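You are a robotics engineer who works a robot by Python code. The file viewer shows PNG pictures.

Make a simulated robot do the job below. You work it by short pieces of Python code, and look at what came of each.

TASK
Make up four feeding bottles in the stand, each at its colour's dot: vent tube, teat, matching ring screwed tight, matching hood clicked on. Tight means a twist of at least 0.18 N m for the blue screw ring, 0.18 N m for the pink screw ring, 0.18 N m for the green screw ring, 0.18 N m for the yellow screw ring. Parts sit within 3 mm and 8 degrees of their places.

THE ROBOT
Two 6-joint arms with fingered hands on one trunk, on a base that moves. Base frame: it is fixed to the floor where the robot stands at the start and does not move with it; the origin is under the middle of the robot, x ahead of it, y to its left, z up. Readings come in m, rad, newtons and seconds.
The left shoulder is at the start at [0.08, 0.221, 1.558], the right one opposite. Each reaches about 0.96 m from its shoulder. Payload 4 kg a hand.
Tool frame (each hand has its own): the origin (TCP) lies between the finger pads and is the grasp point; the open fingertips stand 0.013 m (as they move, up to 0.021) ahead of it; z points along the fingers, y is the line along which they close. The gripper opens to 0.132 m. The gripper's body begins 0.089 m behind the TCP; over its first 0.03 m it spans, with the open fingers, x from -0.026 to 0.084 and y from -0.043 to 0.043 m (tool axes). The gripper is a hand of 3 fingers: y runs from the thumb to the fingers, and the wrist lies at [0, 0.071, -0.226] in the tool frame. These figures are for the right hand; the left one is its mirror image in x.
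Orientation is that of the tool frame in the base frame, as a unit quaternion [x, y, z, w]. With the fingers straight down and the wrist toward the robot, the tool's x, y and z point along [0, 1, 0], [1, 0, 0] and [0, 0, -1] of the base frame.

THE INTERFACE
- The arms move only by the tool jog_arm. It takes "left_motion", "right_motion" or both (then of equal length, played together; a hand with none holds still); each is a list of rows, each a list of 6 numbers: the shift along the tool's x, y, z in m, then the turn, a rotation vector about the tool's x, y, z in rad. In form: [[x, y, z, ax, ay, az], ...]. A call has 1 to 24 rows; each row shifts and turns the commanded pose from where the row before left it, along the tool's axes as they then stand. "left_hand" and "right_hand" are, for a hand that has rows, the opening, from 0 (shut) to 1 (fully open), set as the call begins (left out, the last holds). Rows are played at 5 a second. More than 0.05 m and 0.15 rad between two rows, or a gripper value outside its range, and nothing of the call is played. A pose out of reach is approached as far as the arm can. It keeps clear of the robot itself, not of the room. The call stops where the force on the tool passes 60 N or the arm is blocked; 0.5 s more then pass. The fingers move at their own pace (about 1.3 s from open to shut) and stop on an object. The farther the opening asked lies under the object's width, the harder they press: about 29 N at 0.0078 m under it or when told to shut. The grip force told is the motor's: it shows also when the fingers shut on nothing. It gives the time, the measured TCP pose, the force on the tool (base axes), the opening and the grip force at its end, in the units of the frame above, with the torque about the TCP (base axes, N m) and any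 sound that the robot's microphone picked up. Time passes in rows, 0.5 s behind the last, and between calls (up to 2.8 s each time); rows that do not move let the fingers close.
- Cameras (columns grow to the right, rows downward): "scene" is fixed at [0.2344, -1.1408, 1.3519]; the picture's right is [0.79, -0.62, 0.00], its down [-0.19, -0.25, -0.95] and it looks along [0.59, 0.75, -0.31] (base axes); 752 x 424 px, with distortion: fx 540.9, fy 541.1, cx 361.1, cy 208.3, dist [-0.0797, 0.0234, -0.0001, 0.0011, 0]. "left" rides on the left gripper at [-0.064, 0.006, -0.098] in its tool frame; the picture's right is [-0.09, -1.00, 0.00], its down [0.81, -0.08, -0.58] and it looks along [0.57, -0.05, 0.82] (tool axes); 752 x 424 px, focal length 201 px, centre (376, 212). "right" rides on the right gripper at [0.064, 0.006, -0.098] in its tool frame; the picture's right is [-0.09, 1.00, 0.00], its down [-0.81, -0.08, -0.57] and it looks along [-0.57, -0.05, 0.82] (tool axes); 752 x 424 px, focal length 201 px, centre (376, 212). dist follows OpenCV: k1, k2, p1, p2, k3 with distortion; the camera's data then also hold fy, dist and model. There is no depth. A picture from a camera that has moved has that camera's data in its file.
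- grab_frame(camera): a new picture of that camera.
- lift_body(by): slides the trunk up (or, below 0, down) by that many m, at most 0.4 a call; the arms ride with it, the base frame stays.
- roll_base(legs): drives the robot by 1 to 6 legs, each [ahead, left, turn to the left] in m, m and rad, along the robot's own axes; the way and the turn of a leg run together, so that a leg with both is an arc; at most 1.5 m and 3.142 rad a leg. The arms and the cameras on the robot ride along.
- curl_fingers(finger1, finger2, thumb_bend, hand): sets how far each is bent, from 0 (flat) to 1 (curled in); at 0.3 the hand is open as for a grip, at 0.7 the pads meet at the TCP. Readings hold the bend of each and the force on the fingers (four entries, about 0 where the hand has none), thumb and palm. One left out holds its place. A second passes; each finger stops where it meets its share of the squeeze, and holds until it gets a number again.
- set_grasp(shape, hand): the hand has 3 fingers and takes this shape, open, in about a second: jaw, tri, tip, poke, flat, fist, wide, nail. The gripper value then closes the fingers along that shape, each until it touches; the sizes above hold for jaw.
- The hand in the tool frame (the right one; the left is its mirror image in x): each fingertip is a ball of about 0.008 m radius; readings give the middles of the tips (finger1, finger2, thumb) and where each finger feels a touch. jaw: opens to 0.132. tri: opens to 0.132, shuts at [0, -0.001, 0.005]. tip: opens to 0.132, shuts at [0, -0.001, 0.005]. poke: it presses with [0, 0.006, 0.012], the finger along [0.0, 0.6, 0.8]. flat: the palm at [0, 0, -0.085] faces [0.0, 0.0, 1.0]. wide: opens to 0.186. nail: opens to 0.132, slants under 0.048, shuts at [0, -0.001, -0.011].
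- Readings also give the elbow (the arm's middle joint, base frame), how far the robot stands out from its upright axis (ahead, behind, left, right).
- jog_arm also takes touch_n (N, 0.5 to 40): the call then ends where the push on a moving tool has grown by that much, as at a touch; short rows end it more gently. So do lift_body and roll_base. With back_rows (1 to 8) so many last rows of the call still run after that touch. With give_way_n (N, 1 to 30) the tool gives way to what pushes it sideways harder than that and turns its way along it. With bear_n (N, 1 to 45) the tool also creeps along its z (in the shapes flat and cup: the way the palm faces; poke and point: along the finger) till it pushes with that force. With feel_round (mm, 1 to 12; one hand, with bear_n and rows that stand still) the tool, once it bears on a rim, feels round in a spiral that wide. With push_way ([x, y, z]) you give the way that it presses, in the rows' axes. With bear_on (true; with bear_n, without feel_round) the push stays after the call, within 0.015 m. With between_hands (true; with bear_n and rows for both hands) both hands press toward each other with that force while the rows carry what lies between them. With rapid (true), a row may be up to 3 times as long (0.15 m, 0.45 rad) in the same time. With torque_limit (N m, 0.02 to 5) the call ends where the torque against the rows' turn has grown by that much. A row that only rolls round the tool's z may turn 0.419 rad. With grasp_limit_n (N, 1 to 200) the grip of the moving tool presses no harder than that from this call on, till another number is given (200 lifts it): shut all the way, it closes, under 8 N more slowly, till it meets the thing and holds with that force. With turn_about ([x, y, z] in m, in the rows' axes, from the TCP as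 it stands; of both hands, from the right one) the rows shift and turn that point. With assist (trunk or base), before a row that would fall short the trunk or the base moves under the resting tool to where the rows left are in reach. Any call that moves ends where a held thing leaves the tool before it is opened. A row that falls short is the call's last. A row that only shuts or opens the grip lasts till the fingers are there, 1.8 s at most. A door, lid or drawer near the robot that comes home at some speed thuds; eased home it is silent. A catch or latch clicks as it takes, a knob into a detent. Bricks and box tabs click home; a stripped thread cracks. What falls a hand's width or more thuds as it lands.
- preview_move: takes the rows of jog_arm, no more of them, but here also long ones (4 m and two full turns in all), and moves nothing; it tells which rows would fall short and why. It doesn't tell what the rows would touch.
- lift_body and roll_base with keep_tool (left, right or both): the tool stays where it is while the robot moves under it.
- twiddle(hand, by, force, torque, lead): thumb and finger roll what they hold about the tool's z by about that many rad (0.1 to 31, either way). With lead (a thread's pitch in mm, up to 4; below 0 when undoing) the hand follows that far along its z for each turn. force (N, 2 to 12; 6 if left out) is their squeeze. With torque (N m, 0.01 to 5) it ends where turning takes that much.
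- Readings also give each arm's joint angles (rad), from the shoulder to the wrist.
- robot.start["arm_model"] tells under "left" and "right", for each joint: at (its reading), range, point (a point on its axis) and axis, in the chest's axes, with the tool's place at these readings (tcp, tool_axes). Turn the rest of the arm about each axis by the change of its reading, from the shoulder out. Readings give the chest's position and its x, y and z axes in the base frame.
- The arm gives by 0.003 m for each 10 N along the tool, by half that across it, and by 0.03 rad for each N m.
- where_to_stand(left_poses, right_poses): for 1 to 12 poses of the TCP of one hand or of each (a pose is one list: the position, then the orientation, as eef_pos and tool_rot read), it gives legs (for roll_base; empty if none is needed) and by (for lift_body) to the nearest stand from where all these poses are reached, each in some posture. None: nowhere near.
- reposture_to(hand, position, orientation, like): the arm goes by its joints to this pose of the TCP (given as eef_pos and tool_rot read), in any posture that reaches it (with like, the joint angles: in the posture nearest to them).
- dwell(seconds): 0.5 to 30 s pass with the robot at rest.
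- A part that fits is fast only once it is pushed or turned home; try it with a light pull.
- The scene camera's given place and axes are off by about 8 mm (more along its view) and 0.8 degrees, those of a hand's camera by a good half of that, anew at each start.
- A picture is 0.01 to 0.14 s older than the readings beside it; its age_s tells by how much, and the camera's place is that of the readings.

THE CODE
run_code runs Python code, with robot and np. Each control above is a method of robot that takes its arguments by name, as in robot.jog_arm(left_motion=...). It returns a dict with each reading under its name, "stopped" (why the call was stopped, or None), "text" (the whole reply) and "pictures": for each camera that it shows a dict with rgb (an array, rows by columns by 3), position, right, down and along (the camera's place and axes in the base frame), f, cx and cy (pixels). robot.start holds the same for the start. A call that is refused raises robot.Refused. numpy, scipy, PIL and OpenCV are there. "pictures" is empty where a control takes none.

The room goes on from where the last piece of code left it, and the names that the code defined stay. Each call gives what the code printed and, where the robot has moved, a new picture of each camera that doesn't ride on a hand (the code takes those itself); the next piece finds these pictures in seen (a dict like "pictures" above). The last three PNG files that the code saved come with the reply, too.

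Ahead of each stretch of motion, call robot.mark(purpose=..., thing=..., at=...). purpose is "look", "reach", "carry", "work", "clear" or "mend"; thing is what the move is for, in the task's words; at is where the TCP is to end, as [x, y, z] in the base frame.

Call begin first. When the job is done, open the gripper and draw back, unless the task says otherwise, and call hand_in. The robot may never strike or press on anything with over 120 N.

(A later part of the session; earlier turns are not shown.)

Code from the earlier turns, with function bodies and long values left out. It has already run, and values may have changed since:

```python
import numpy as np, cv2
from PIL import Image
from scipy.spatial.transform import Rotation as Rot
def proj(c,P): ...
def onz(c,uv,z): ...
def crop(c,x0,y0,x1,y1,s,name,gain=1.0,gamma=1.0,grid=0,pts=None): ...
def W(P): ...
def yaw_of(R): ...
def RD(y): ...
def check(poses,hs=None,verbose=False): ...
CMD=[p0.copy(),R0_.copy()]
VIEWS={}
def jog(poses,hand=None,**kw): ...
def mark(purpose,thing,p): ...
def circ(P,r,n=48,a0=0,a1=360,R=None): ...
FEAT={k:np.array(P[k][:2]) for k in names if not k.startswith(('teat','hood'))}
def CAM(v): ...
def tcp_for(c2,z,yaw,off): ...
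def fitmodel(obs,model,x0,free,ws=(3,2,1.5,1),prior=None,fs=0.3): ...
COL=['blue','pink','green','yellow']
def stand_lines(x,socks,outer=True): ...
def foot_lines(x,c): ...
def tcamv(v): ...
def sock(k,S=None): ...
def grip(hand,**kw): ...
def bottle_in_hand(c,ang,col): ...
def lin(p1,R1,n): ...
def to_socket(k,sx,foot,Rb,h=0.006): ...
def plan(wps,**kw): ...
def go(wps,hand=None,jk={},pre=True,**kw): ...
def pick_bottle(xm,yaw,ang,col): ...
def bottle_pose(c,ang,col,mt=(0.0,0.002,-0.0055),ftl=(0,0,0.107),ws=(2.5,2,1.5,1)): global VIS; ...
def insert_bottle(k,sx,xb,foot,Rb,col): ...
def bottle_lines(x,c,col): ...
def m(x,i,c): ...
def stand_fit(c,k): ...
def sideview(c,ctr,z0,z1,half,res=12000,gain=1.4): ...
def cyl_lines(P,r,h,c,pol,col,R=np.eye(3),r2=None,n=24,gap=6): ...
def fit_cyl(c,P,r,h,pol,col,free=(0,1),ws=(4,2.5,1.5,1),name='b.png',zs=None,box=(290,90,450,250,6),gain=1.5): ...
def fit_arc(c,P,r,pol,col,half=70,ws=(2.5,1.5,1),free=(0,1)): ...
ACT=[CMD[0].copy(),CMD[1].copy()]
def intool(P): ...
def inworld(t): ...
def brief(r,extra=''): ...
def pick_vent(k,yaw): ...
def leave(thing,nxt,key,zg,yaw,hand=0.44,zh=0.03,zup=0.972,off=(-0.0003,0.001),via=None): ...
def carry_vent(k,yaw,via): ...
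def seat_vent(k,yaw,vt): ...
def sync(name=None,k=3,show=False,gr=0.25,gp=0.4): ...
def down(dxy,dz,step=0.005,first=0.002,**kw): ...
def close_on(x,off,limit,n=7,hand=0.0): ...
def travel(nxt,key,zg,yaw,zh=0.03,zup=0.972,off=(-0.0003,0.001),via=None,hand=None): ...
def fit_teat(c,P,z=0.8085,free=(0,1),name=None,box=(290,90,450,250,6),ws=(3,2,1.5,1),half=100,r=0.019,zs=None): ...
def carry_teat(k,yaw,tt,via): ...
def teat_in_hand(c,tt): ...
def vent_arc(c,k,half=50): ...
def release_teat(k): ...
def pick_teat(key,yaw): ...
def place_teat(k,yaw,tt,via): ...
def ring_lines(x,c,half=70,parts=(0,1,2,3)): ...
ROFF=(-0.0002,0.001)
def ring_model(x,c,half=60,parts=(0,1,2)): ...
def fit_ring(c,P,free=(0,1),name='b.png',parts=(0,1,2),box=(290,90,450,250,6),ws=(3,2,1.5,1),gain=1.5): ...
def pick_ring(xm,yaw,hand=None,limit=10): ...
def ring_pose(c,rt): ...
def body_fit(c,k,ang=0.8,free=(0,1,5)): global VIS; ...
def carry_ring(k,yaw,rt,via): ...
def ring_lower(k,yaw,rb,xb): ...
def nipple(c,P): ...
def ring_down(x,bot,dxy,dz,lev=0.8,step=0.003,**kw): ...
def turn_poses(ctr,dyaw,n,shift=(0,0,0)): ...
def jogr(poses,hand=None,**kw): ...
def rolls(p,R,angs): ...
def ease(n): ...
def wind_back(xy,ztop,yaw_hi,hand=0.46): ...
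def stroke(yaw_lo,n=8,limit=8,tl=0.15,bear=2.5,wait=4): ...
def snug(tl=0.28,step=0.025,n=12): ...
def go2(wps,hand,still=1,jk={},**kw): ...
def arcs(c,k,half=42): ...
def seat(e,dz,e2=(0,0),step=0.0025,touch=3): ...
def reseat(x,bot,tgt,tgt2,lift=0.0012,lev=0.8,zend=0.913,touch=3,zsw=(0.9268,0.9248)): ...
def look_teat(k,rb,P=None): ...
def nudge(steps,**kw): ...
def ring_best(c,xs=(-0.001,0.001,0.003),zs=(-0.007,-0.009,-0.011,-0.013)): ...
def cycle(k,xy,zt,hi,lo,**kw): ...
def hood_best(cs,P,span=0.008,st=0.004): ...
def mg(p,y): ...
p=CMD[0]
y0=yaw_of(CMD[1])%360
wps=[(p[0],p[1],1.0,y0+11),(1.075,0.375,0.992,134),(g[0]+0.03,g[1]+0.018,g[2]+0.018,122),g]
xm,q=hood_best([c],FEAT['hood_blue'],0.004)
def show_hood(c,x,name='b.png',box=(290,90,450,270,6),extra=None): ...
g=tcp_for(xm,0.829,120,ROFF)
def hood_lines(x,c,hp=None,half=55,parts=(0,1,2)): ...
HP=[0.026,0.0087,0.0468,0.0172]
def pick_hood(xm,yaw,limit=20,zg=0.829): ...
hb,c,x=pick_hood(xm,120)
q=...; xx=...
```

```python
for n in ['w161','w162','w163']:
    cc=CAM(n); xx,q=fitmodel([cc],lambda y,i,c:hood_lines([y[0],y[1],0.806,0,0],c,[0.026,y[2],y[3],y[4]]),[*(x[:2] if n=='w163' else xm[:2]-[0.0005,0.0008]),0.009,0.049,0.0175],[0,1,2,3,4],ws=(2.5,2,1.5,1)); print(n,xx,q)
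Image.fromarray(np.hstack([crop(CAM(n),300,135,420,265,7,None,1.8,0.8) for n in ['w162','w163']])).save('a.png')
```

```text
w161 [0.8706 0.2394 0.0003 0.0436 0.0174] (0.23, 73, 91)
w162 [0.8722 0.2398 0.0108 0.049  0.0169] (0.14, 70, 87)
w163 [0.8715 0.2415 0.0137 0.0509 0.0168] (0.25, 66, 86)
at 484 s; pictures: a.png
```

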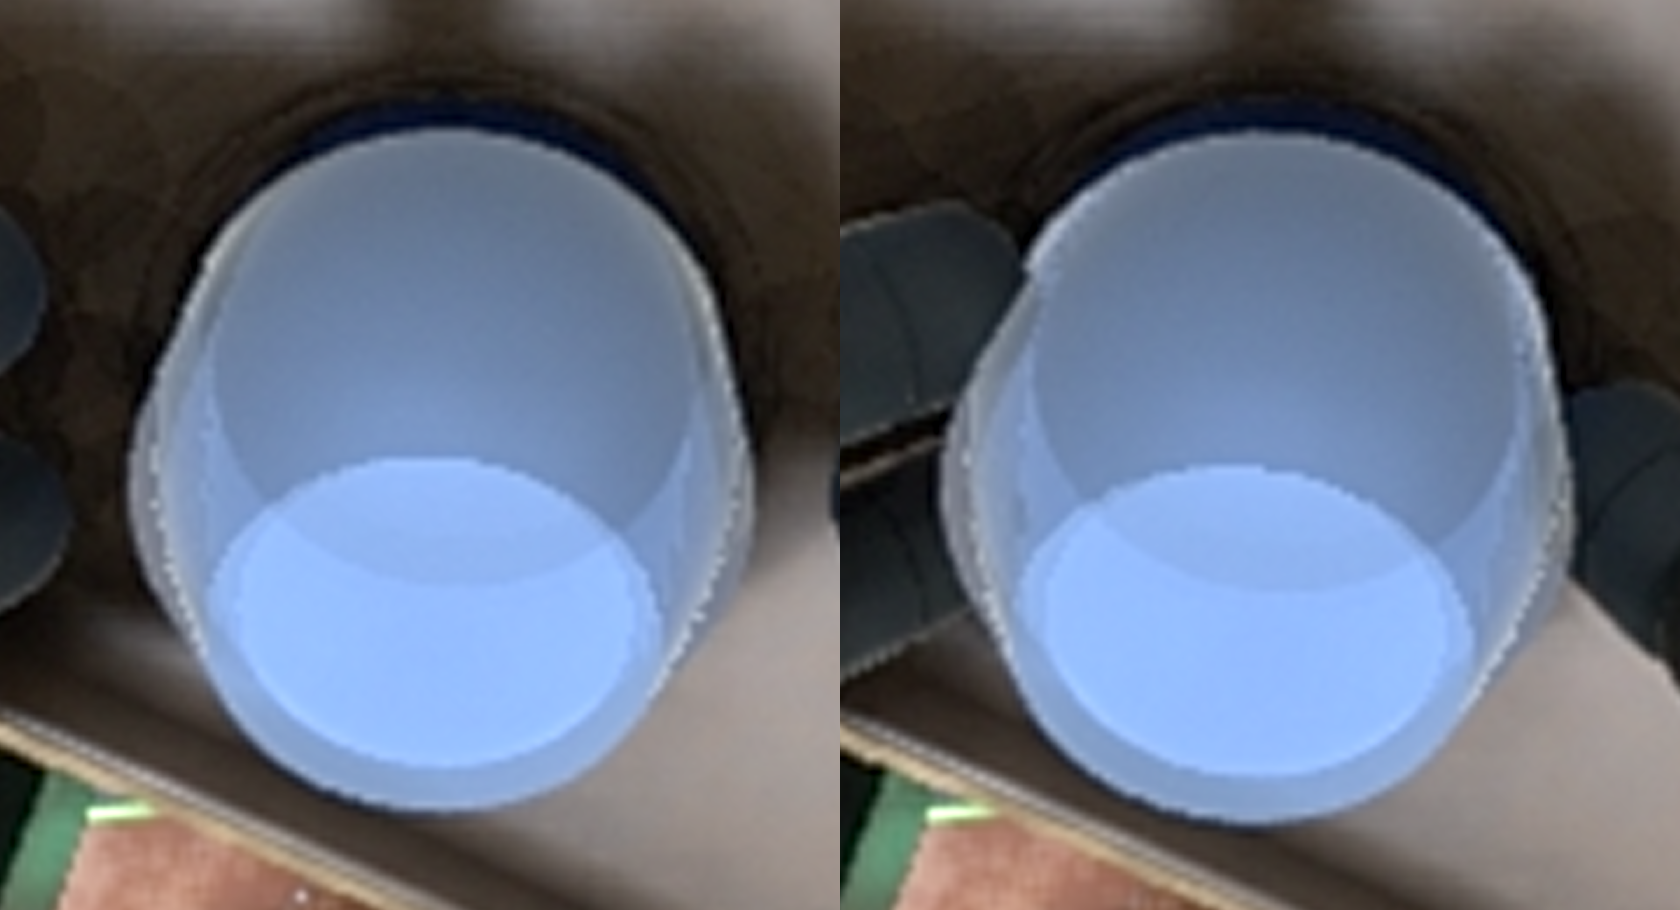

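```python
HP=[0.026,0.009,0.0485,0.017]
RING={0:np.array([1.1396,0.6885,0.9335]),1:np.array([1.1408,0.6045,0.9335]),2:np.array([1.1418,0.5207,0.9335]),3:np.array([1.1434,0.4360,0.9335])}
def hood_pose(c,hb,free=(0,1,2,3,4)):
    P=inworld(hb)
    x,q=fitmodel([c],lambda x,i,c:hood_lines(x,c),[*P,0,0],list(free),ws=(2.5,1.5,1),prior=lambda x:np.array([(x[2]-P[2])*2000,x[3]*20,x[4]*20]))
    print('hood bottom',x[:3],'tool',intool(x),'tilt',np.degrees(x[3:]).round(1),q); return x
def ring_arcs(x,c,half=42,parts=(0,1,2)):
    o=np.array(x[:3]); d=c['position']-o; a=np.degrees(np.arctan2(d[1],d[0]))
    L=[(circ(o-[0,0,0.023],0.0265,28,a-half,a+half),[o-[0,0,0.023]],0,None),(circ(o-[0,0,0.0074],0.0265,28,a-half,a+half),[o-[0,0,0.0074]],0,None),(circ(o,0.0231,28,a-half,a+half),[o],0,None)]
    return [L[i] for i in parts]
def look_hood(k,hb,parts=(0,1),half=42,ws=(3,2,1.5,1)):
    c=sync(); xh=hood_pose(c,hb); best=None
    for du,dv in [(0,0),(0,0.0015),(0,-0.0015)]:
        xr,q=fitmodel([c],lambda x,i,c:ring_arcs(x,c,half,parts),RING[k]+[du,dv,0],[0,1],ws=ws)
        if best is None or q[1]>best[1][1]: best=(xr,q)
    xr,q=best; print('ring',xr,q,'ring-hood mm',((xr[:2]-xh[:2])*1000).round(2),'by hb',((xr[:2]-inworld(hb)[:2])*1000).round(2))
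    show_hood(c,xh,extra=np.vstack([proj(c,l[0]) for l in ring_arcs(xr,c,half,parts)]),box=(290,105,440,265,7)); return c,xh,xr
def carry_hood(k,yaw,hb,via,zb=0.953):
    p=CMD[0]; y0=yaw_of(CMD[1])%360; g=tcp_for(RING[k],zb+hb[2],yaw,hb[:2])
    mark('carry','%s hood onto its bottle'%COL[k],(g[0],g[1],0.9263+hb[2]))
    return go([(p[0],p[1],via[0],y0)]+via[1:]+[(g[0],g[1],0.995+hb[2],yaw),g],blend=[0.03]+[0.05]*(len(via)-1)+[0.016])
CMD[0]=ACT[0]-[0,0,0.0005]
r=carry_hood(0,178,hb,[0.875,(1.03,0.50,1.02,158)])
c,xh,xr=look_hood(0,hb)
```

```text
{'margin': np.float64(0.052), 'forearm_low': np.float64(1.016), 'dq': np.float64(0.16), 'n': 18}
t=488.6 p=[1.1413 0.6906 0.9808] yaw=177.8 F=[ 0.5 -0.3  0.1] M=[-0.03  0.01  0.  ] w=0.0437 g=20.0 chestz=1.3581 
w164 pose [1.1412 0.6909 0.9803] 177.79 [0.23 0.14] dcmd [0.8 0.8 1.5] [ 0.14 -0.23 -0.21]
hood bottom [1.141  0.6892 0.9545] tool [0.0017 0.0003 0.0258] tilt [-0.1 -1.3] (0.2, 69, 84)
ring [1.1394 0.6885 0.9335] (0.14, 51, 55) ring-hood mm [-1.51 -0.65] by hb [-1.07 -0.87]
at 489 s; pictures: scene, b.png
```

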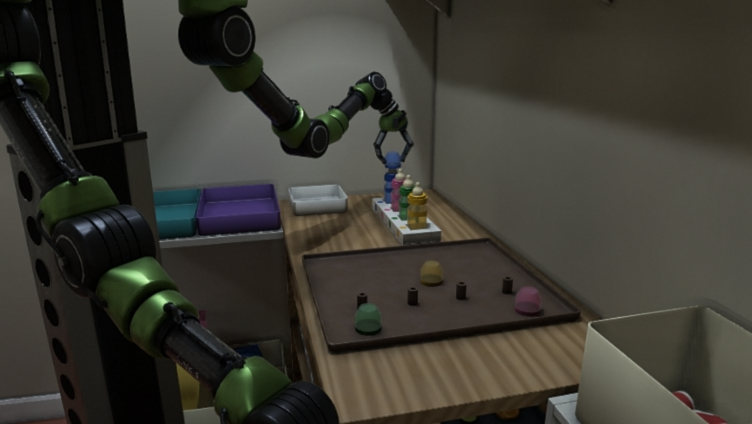

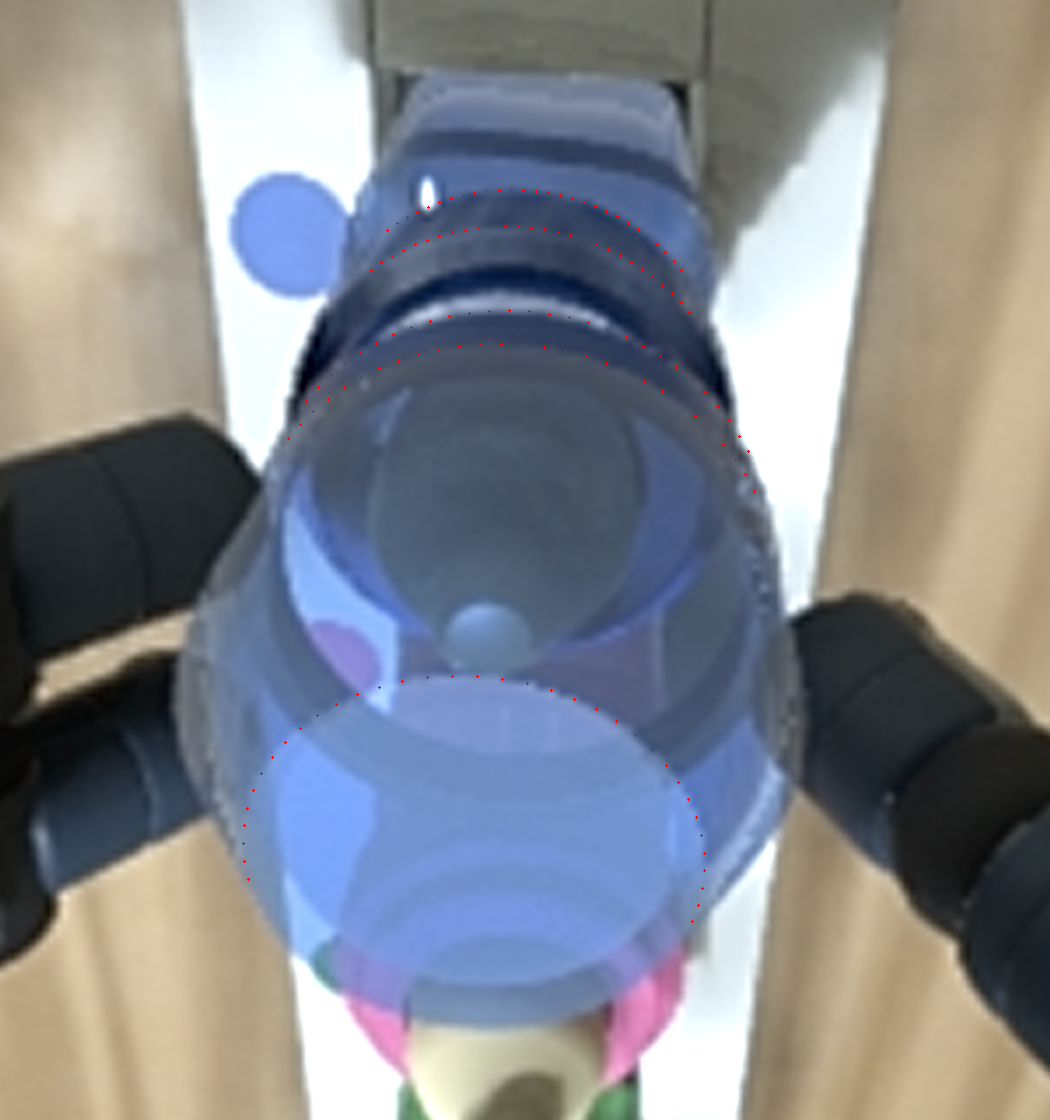

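```python
def hood_lower(xh,xr,zb=0.9365,lev=0.8,e=None):
    CMD[0][:2]=ACT[0][:2]; CMD[0][2]=0.5*(CMD[0][2]+ACT[0][2]); b=xh[:3]+(CMD[0]-ACT[0])
    dR=Rot.from_rotvec([-lev*xh[3],-lev*xh[4],0]).as_matrix(); R1=dR@CMD[1]; o=dR@(CMD[0]-b)
    e=xr[:2]-xh[:2] if e is None else np.array(e)
    return jog([(np.array([*(b[:2]+e),b[2]+(zb-b[2])*t])+o,R1) for t in (0.4,0.8,1.0)])
hb=np.array([0.0016,0.0004,0.0258])
r=hood_lower(xh,xr,e=(-0.0014,-0.0007))
c,xh,xr=look_hood(0,hb)
```

```text
t=489.5 p=[1.1403 0.6893 0.9635] yaw=177.8 F=[ 0.1 -0.5  0.7] M=[-0.04 -0.03 -0.03] w=0.0437 g=20.5 chestz=1.3581 
w165 pose [1.1403 0.6896 0.963 ] 177.82 [-0.91  0.27] dcmd [ 0.  -0.5  0.7] [ 0.12 -0.11 -0.13]
hood bottom [1.1395 0.6885 0.9372] tool [0.0012 0.0004 0.0258] tilt [ 0.6 -0.1] (0.21, 77, 89)
ring [1.1393 0.6883 0.9335] (0.19, 56, 56) ring-hood mm [-0.17 -0.19] by hb [-0.16  0.21]
at 490 s; pictures: scene, b.png
```

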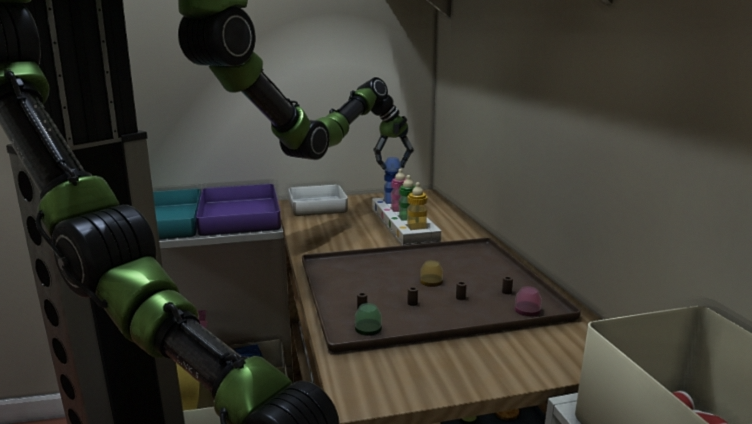

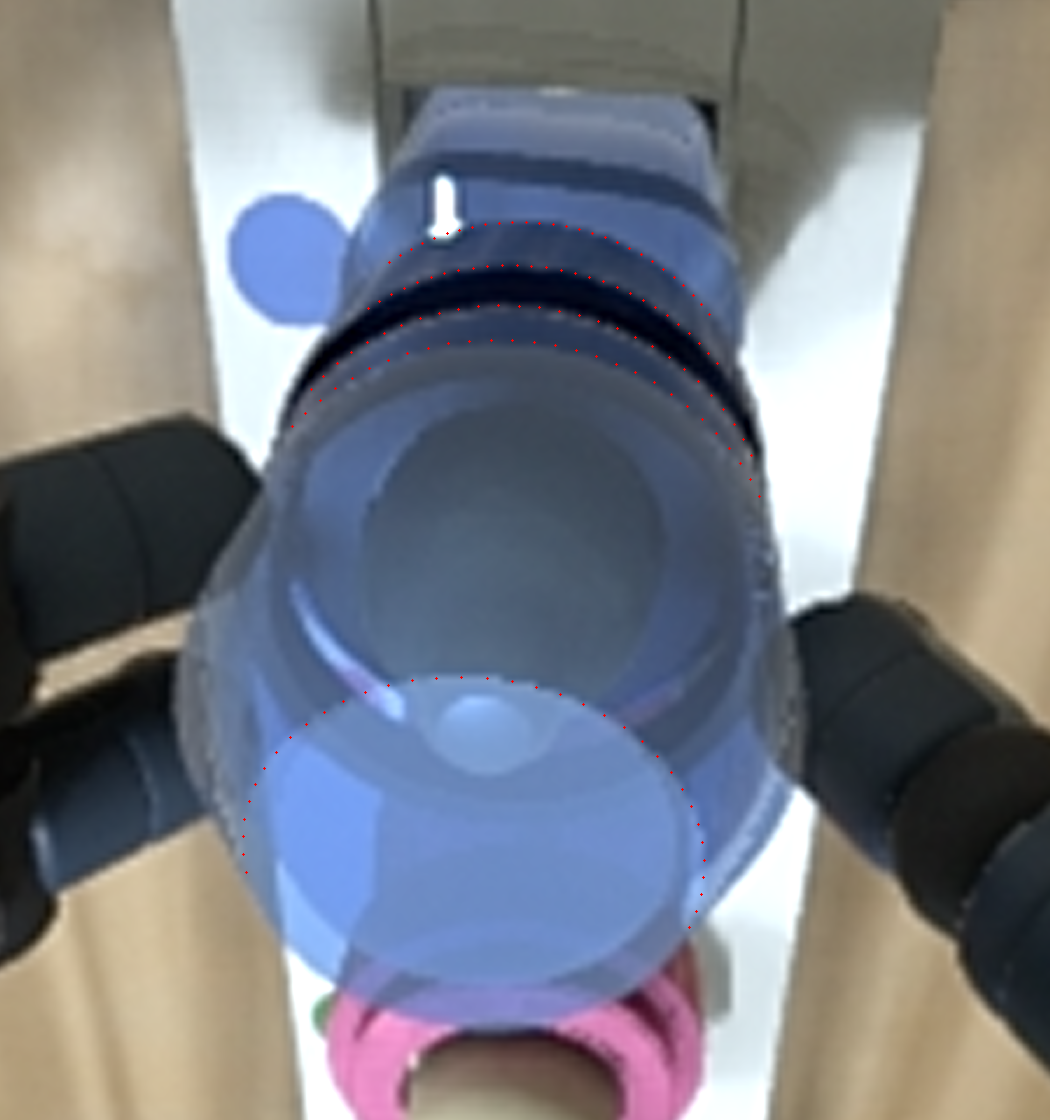

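```python
r=nudge([(-0.0001,0,-0.001)]+[(0,0,-0.002)]*7,touch_n=4)
c,xh,xr=look_hood(0,hb,parts=(0,))
```

```text
t=491.8 p=[1.1391 0.6881 0.9519] yaw=177.8 F=[ 0.2 -0.2  0.4] M=[-0.01 -0.06  0.03] w=0.0442 g=20.1 chestz=1.358 
   | heard: snap
   | stopped in row 8 (left hand): the force on the tool changed by as much as was asked; the commanded pose now lies on the row's line, as far along as the tool got
w166 pose [1.1393 0.6888 0.9523] 177.83 [-0.84  0.27] dcmd [-0.9 -1.1  4.8] [ 0.1  -0.15 -0.08]
hood bottom [1.1388 0.6872 0.9266] tool [0.0017 0.0001 0.0257] tilt [-0.1 -0. ] (0.14, 82, 88)
ring [1.1387 0.6872 0.9335] (0.12, 27, 27) ring-hood mm [-0.01  0.08] by hb [ 0.28 -0.07]
at 492 s; pictures: scene, b.png
```

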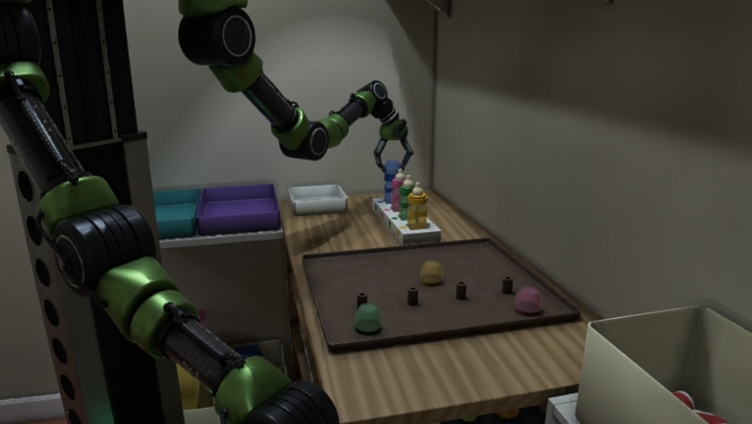

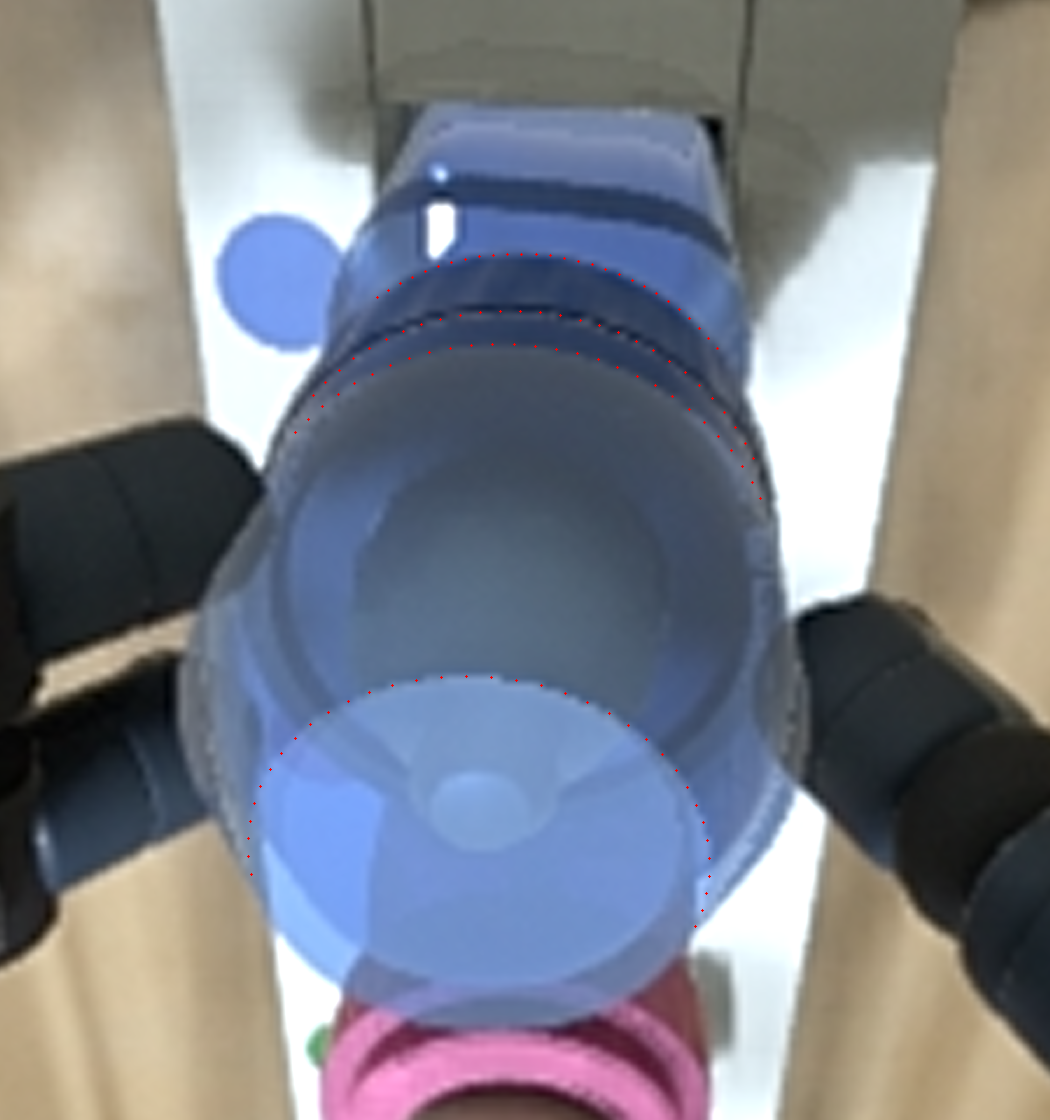

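```python
def pull_check(k,hb):
    c0=CAM(list(VIEWS)[-1]); CMD[0]=ACT[0].copy()
    mark('work','light pull on the %s hood'%COL[k],ACT[0]+[0,0,0.004])
    r=nudge([(0,0,0.002),(0,0,0.002)]); c=sync(gp=0)
    Image.fromarray(np.hstack([crop(q,310,110,420,230,7,None,1.4,0.85) for q in (c0,c)])).save('a.png')
    xh=hood_pose(c,hb); xr,q=fitmodel([c],lambda x,i,c:ring_arcs(x,c,42,(0,)),[*xh[:2],xh[2]+0.0069],[2],ws=(3,2,1.5,1)); print('ring top minus hood bottom, mm',round((xr[2]-xh[2])*1000,1),q)
    return xr[2]-xh[2]
pull_check(0,np.array([0.0017,0.0001,0.0257]))
```

```text
t=492.7 p=[1.1391 0.688  0.9569] yaw=177.8 F=[ 0.3 -0.5 -1.2] M=[-0.01 -0.03 -0.02] w=0.0442 g=19.9 chestz=1.3581 
w167 pose [1.139  0.6886 0.9563] 177.76 [-0.91  0.29] dcmd [-0.3 -0.2 -0. ] [ 0.09 -0.05 -0.14]
hood bottom [1.1384 0.6872 0.9307] tool [0.0016 0.0001 0.0256] tilt [0.4 0.1] (0.16, 78, 89)
ring top minus hood bottom, mm 6.1 (0.11, 28, 28)
at 493 s; pictures: scene, a.png
```

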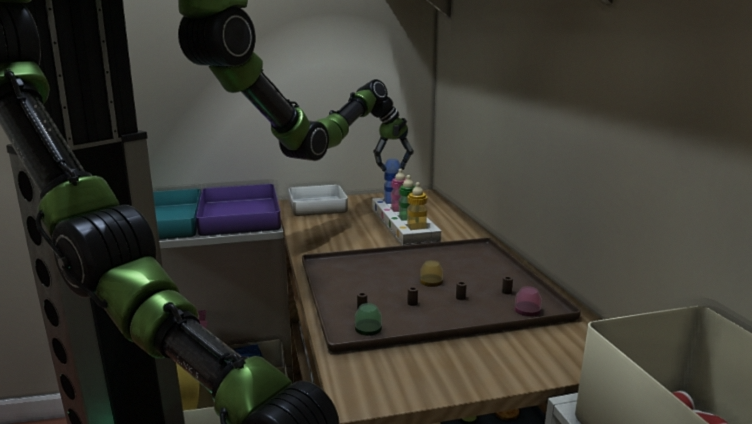

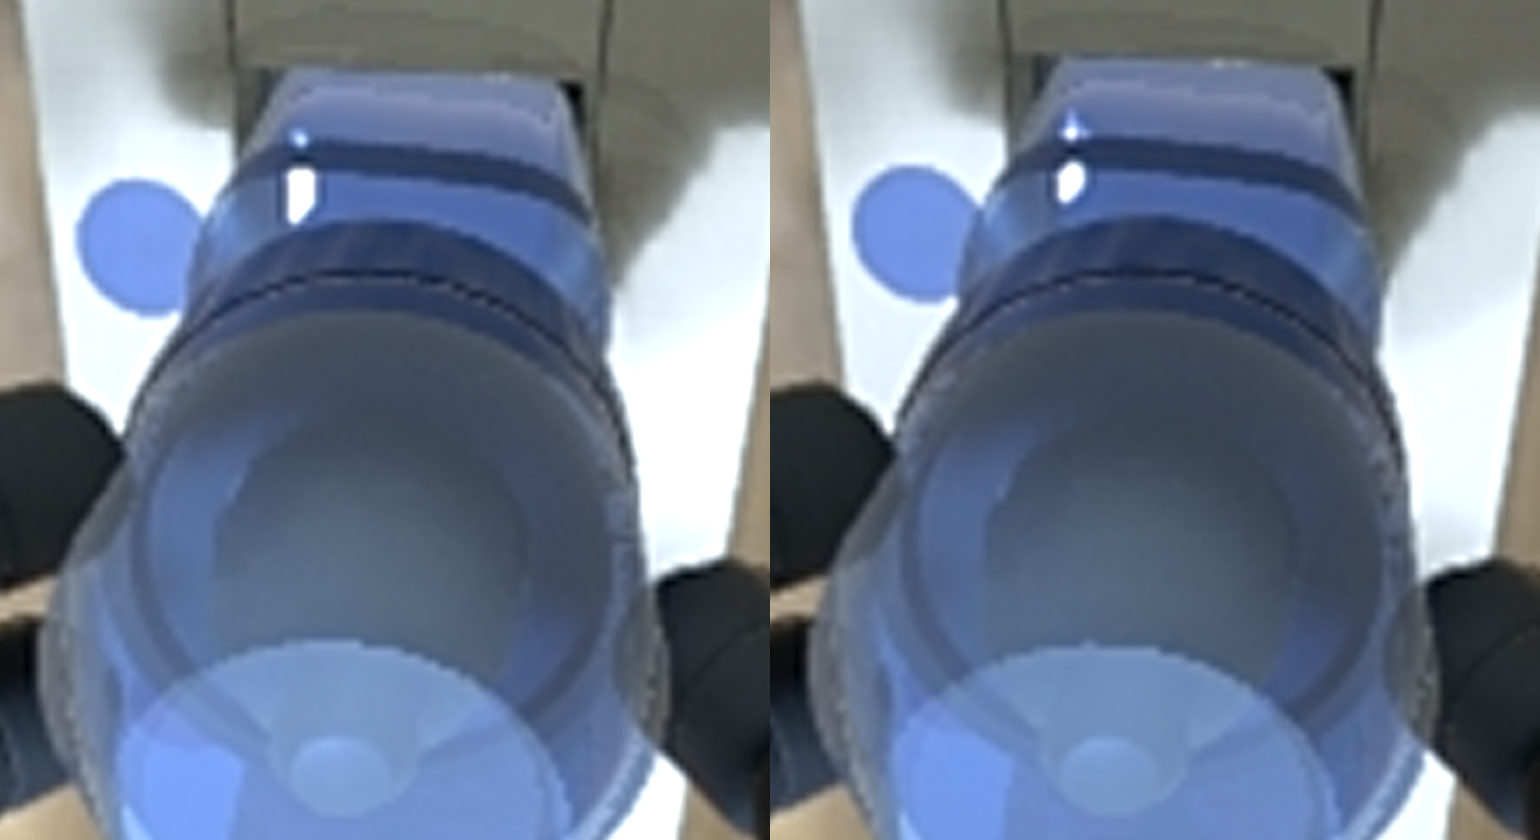

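```python
def set_back(k):
    mark('carry','%s bottle back down in the stand'%COL[k],ACT[0]-[0,0,0.004])
    return nudge([(0,0,-0.0023),(0,0,-0.0023)])
def to_hood(col,yaw,via,zup=1.008):
    g=tcp_for(FEAT['hood_'+col],0.878,yaw,ROFF); p=CMD[0]; y0=yaw_of(CMD[1])%360; d=np.array(via[-1][:2])-np.array(g[:2]); d/=np.linalg.norm(d)
    wps=[(p[0],p[1],zup,y0)]+via+[(g[0]+0.02*d[0],g[1]+0.02*d[1],g[2]+0.025,yaw),g]; bl=[0.018]+[0.05]*len(via)+[0.025]
    return g,wps,bl
r=set_back(0)
g,wps,bl=to_hood('pink',128,[(1.20,0.40,1.005,160)])
ps=plan(wps,blend=bl); print(np.array([np.r_[a,yaw_of(b)] for a,b in ps]))
mark('reach','pink hood',(g[0],g[1],0.829))
r=go2(wps,0.52,blend=bl)
c=sync(show=True); xm,q=hood_best([c],FEAT['hood_pink'],0.004); print(xm,q,intool(xm)); show_hood(c,xm)
```

```text
t=493.3 p=[1.1399 0.6879 0.9543] yaw=177.9 F=[-0.2  0.4  0.3] M=[0.02 0.01 0.01] w=0.0442 g=19.7 chestz=1.3581 
[[  1.1393   0.6888   0.9646 177.8589]
 [  1.1393   0.6887   0.991  177.8561]
 [  1.1454   0.6598   1.0077 176.0641]
 [  1.1546   0.6162   1.0072 173.37  ]
 [  1.1637   0.5726   1.0068 170.676 ]
 [  1.1729   0.5291   1.0063 167.9819]
 [  1.182    0.4855   1.0059 165.2879]
 [  1.1912   0.4419   1.0054 162.5905]
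 [  1.199    0.3983   1.002  159.6854]
 [  1.2045   0.3549   0.9937 156.445 ]
 [  1.2088   0.312    0.9829 153.0553]
 [  1.2131   0.269    0.9721 149.6656]
 [  1.2174   0.226    0.9613 146.276 ]
 [  1.2217   0.1831   0.9504 142.8863]
 [  1.226    0.1401   0.9396 139.4966]
 [  1.2303   0.0971   0.9288 136.1069]
 [  1.2346   0.0544   0.9181 132.7368]
 [  1.2382   0.0182   0.909  129.8797]
 [  1.2408  -0.0069   0.8974 128.3133]
 [  1.2421  -0.0201   0.8848 128.0056]
 [  1.2426  -0.0256   0.878  128.    ]]
{'margin': np.float64(0.257), 'forearm_low': np.float64(1.042), 'dq': np.float64(0.1), 'n': 22}
t=499.0 p=[ 1.2416 -0.0263  0.8809] yaw=128.0 F=[-0.2 -0.5  0.4] M=[-0.   -0.02  0.  ] w=0.0671 g=0.1 chestz=1.3565 
w168 pose [ 1.2421 -0.0264  0.8807] 127.95 [ 0.08 -0.08] dcmd [-0.6 -0.8  2.7] [-0.08 -0.08 -0.05]
[ 1.2433 -0.0239  0.806   0.      0.    ] (0.21, 60, 69) [-0.0024  0.0013  0.0747]
at 499 s; pictures: scene, a.png, b.png
```

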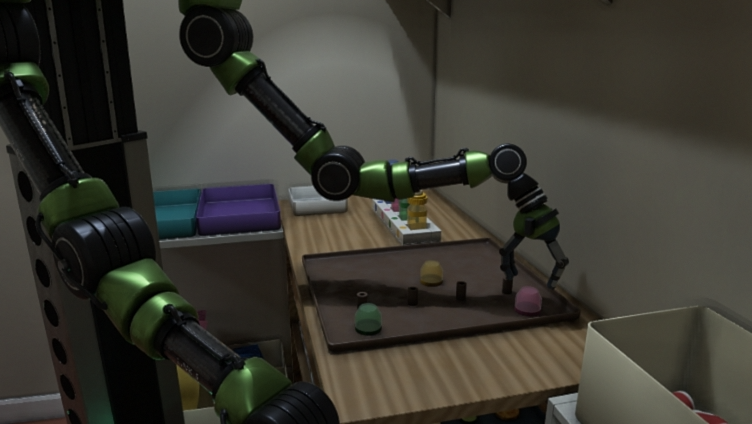

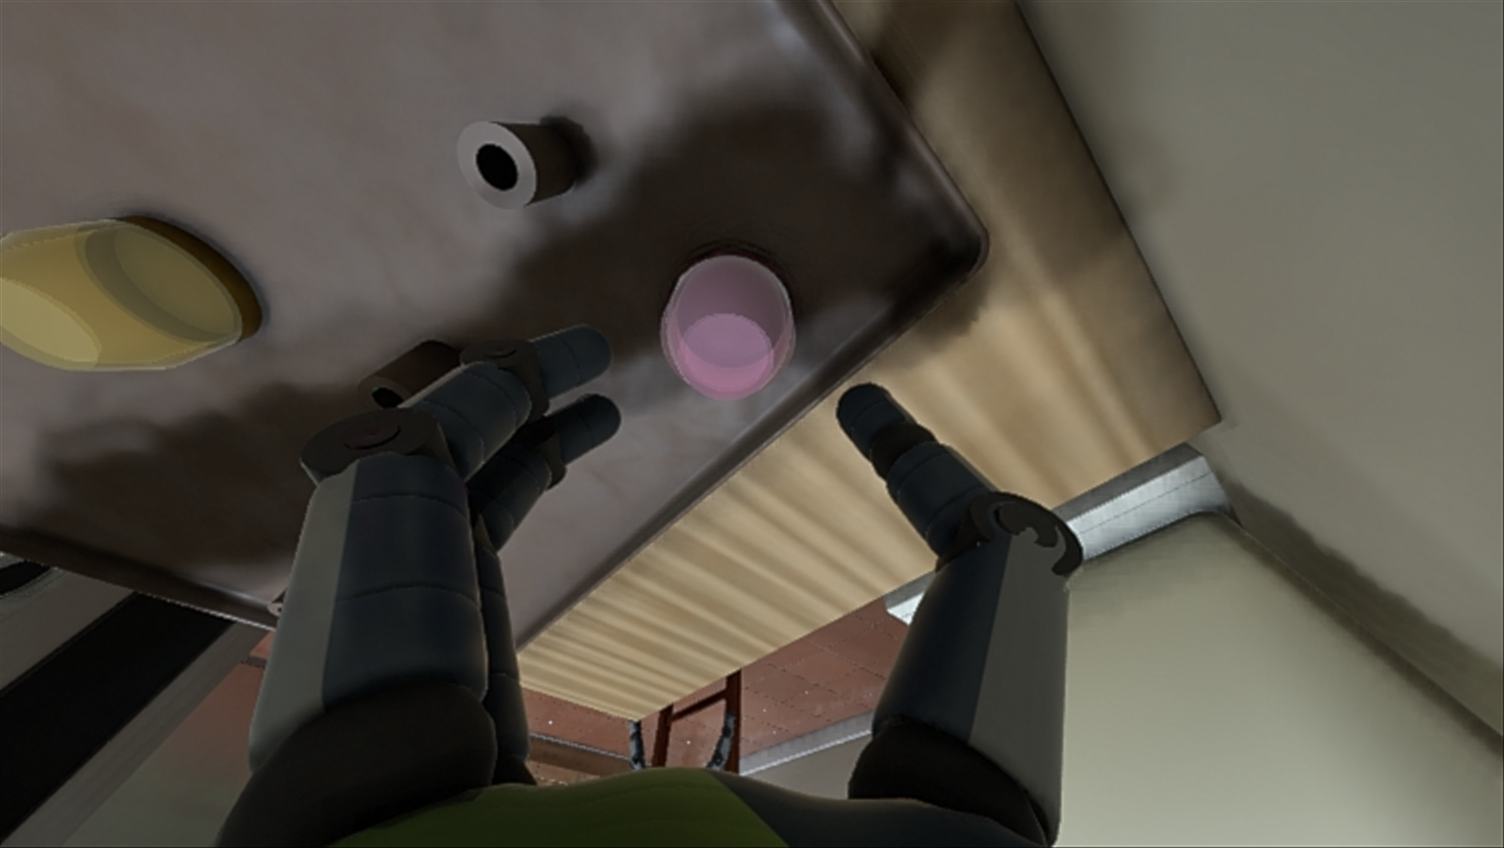

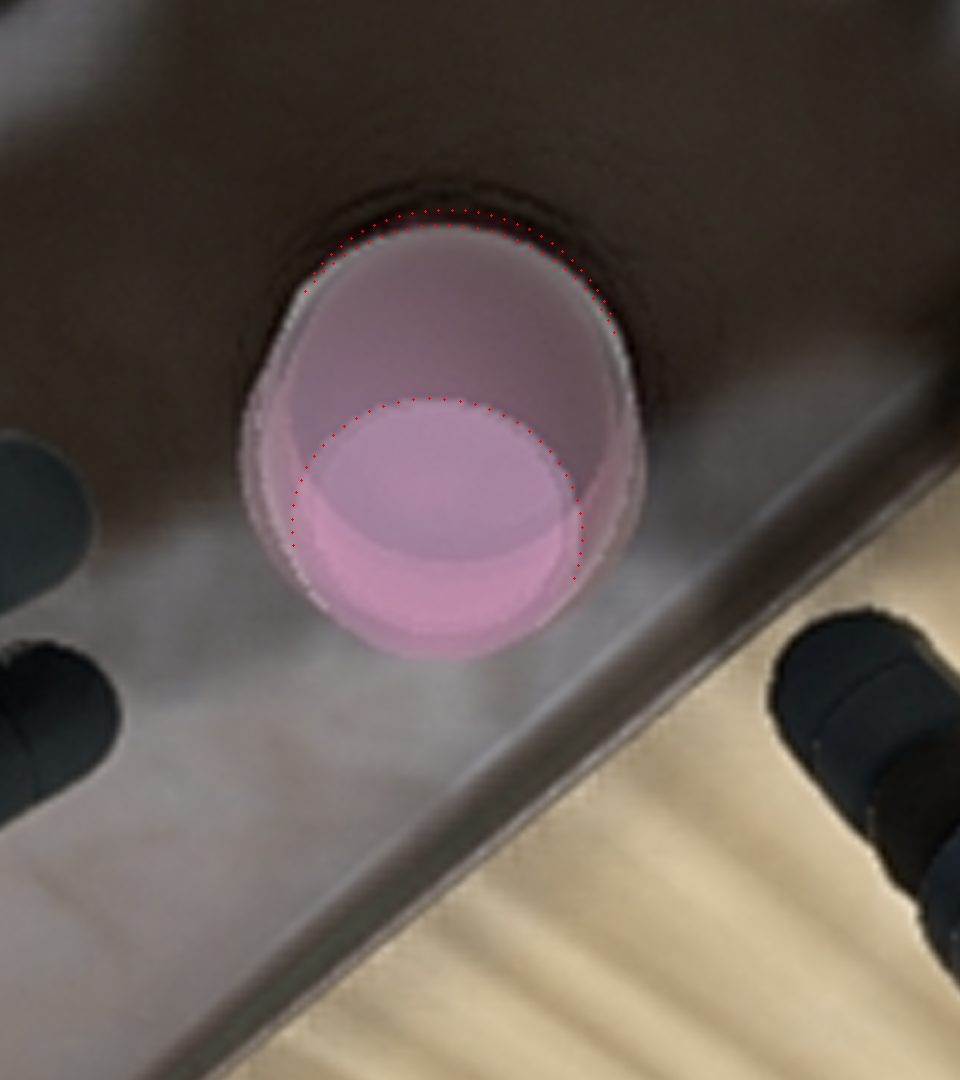

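```python
CMD[0]=0.3*CMD[0]+0.7*ACT[0]
print(onz(c,(410,193),0.806),onz(c,(412,200),0.82))
hb,c,x=pick_hood(xm,128,zg=0.831); show_hood(c,x,'a.png')
assert abs(hb[0])<0.003 and abs(hb[1]-0.001)<0.002
r=carry_hood(1,178,hb,[0.90,(1.21,0.36,1.024,160)])
c,xh,xr=look_hood(1,hb)
```

```text
[ 1.2452 -0.0827  0.806 ] [ 1.2454 -0.0823  0.82  ]
{'margin': np.float64(0.447), 'forearm_low': np.float64(1.057), 'dq': np.float64(0.05), 'n': 4}
t=500.1 p=[ 1.2446 -0.0245  0.8323] yaw=128.0 F=[-0.  -0.1 -0.1] M=[0.01 0.02 0.02] w=0.0671 g=0.1 chestz=1.3565 
w169 pose [ 1.2446 -0.0253  0.8318] 128.02 [ 0.19 -0.2 ] dcmd [ 0.8 -0.5  0.8] [-0.2  -0.19  0.02]
before closing [ 1.2429 -0.0251  0.806   0.      0.    ] (0.25, 65, 86) [0.0012 0.0013 0.0258]
correction [1.4 0.3 0.8]
t=501.9 p=[ 1.243  -0.0254  0.8332] yaw=128.0 F=[-0.2 -0.8  0.5] M=[-0.05  0.01 -0.04] w=0.045 g=20.1 chestz=1.3565 
[9.8, 9.9, 0.1, 0.0, 19.0, 0.0] [[-0.0115, 0.031, 0.0054], [0.0117, 0.0312, 0.0054], [-0.0001, -0.0299, 0.003]]
w170 pose [ 1.2441 -0.0258  0.8329] 127.99 [ 0.19 -0.14] dcmd [0.8 0.1 1.9] [-0.09 -0.14 -0.01]
held [ 1.2424 -0.0249  0.806   0.      0.    ] (0.23, 57, 74) [0.0009 0.0019 0.0269]
{'margin': np.float64(0.31), 'forearm_low': np.float64(1.047), 'dq': np.float64(0.13), 'n': 20}
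t=506.4 p=[1.143  0.6066 0.9778] yaw=178.3 F=[-0.   0.1 -0.6] M=[ 0.    0.01 -0.01] w=0.0449 g=20.1 chestz=1.3583 
w171 pose [1.1422 0.6066 0.9785] 178.26 [-0.07 -0.03] dcmd [-0.5  1.4 -1.4] [-0.03  0.07  0.26]
hood bottom [1.1415 0.6063 0.9524] tool [0.0003 0.0007 0.0261] tilt [-0.1 -1. ] (0.18, 60, 68)
ring [1.1407 0.6054 0.9335] (0.18, 52, 55) ring-hood mm [-0.76 -0.89] by hb [ 0.47 -0.42]
at 506 s; pictures: scene, a.png, b.png
```

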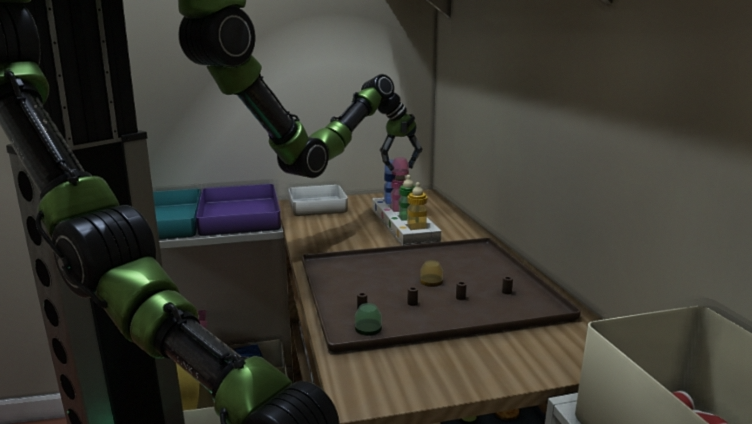

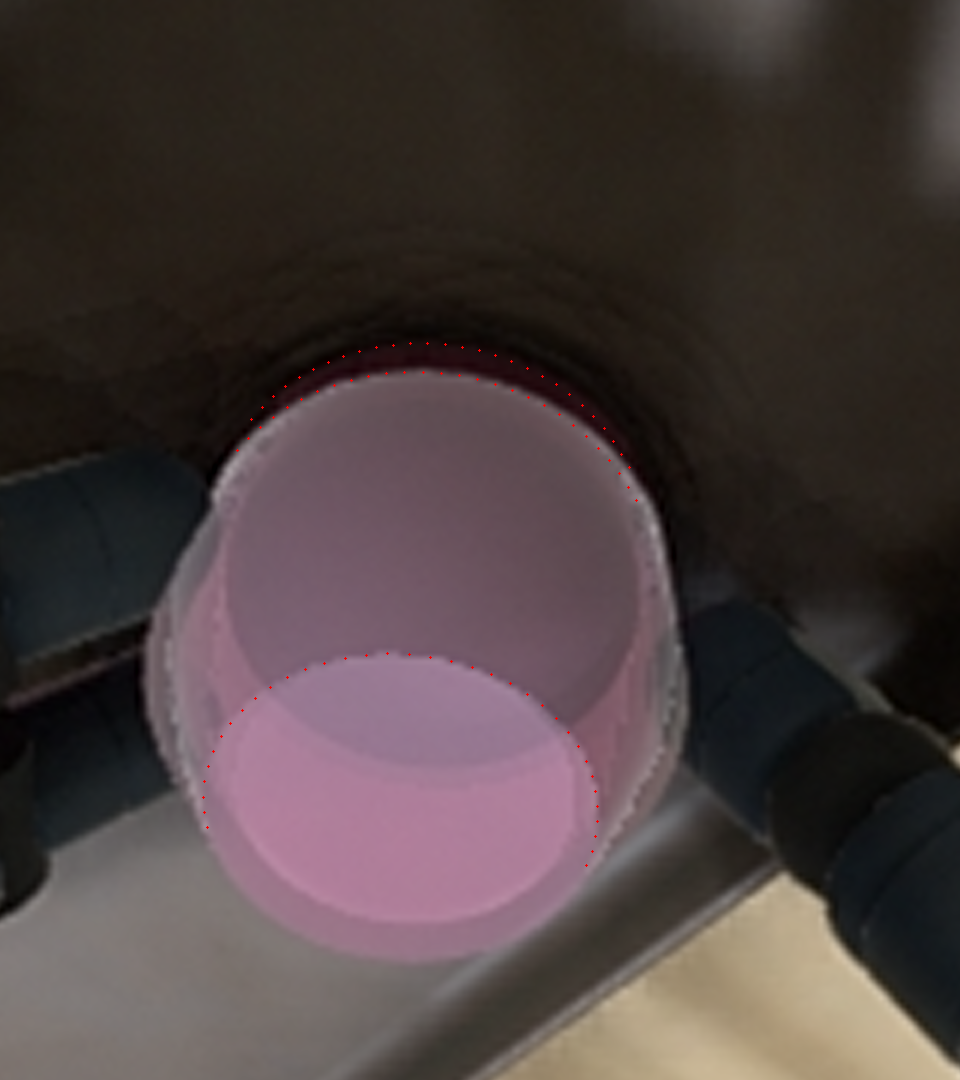

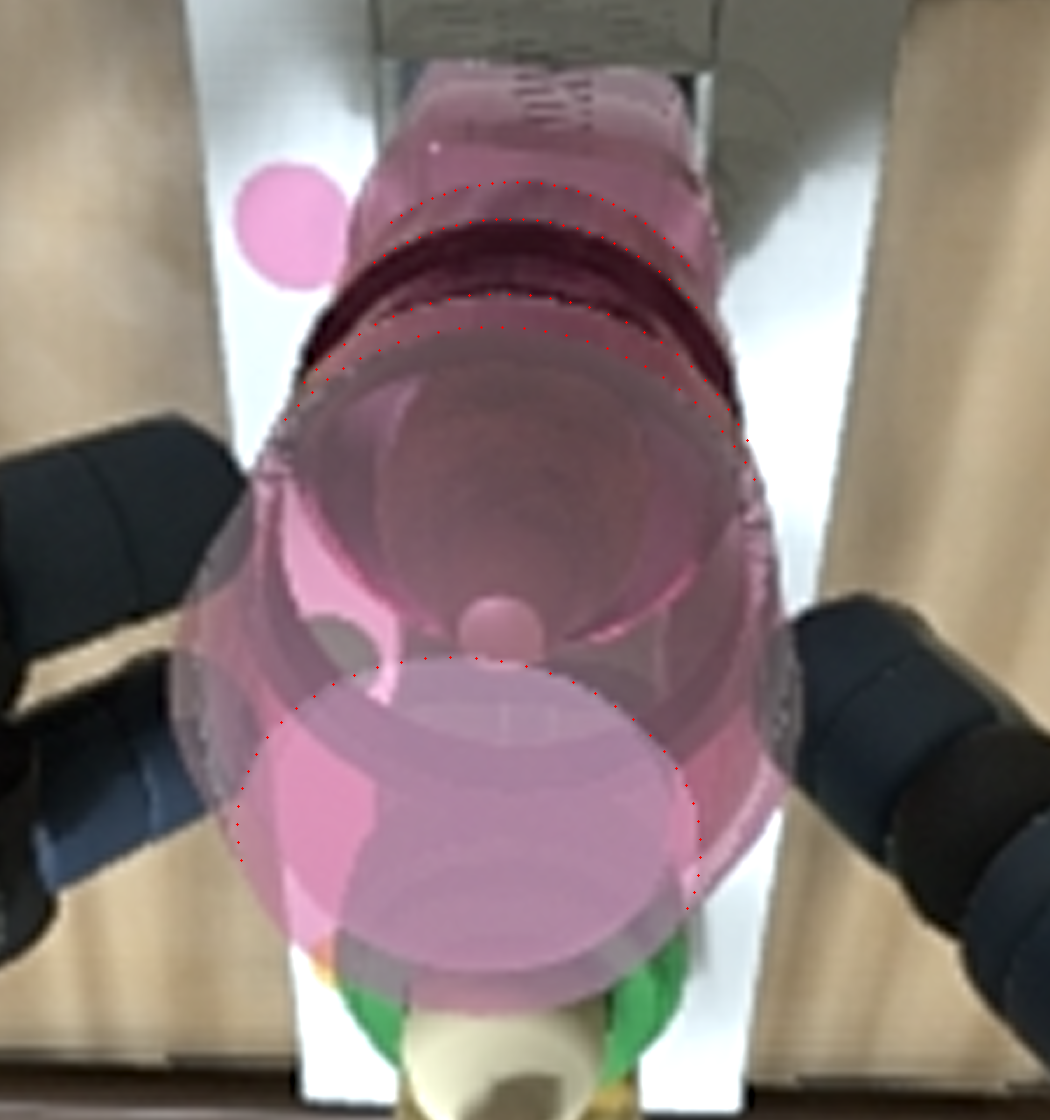

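```python
hb=intool(xh)
r=hood_lower(xh,xr)
c,xh,xr=look_hood(1,hb)
def press_hood(k,xh,xr,hb):
    e=xr[:2]-xh[:2]; assert np.linalg.norm(e)<0.0016
    mark('work','press the %s hood on till it clicks'%COL[k],ACT[0]+[e[0],e[1],0.9263-xh[2]])
    r=nudge([(e[0]*0.8,e[1]*0.8,-0.001)]+[(0,0,-0.002)]*7,touch_n=5)
    return r,look_hood(k,hb,parts=(0,))
r,(c,xh,xr)=press_hood(1,xh,xr,hb)
```

```text
t=507.4 p=[1.1416 0.6046 0.9618] yaw=178.2 F=[-0.2 -0.5  0.5] M=[0.01 0.03 0.01] w=0.045 g=20.0 chestz=1.3583 
w172 pose [1.1413 0.6045 0.9617] 178.15 [-0.54 -0.01] dcmd [-0.5 -1.2 -0.9] [-0.1  -0.29  0.09]
hood bottom [1.1402 0.6044 0.9356] tool [0.0001 0.0009 0.0261] tilt [ 0.3 -0.3] (0.19, 71, 77)
ring [1.1402 0.6046 0.9335] (0.22, 55, 56) ring-hood mm [0.   0.19] by hb [-0.15  0.41]
t=509.5 p=[1.1407 0.6042 0.9535] yaw=178.2 F=[-0.5 -0.3  1.6] M=[0.01 0.09 0.06] w=0.0451 g=19.7 chestz=1.3582 
   | heard: snap
   | stopped in row 8 (left hand): the force on the tool changed by as much as was asked; the commanded pose now lies on the row's line, as far along as the tool got
w173 pose [1.1412 0.6047 0.9533] 178.17 [-0.73 -0.01] dcmd [-0.4 -0.7  6.1] [-0.08 -0.02  0.08]
hood bottom [1.1401 0.604  0.9272] tool [0.0007 0.0007 0.0261] tilt [-0.3  0.1] (0.13, 69, 76)
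ring [1.14   0.6039 0.9335] (0.12, 28, 28) ring-hood mm [-0.15 -0.07] by hb [-0.15 -0.42]
at 510 s; pictures: scene, b.png
```

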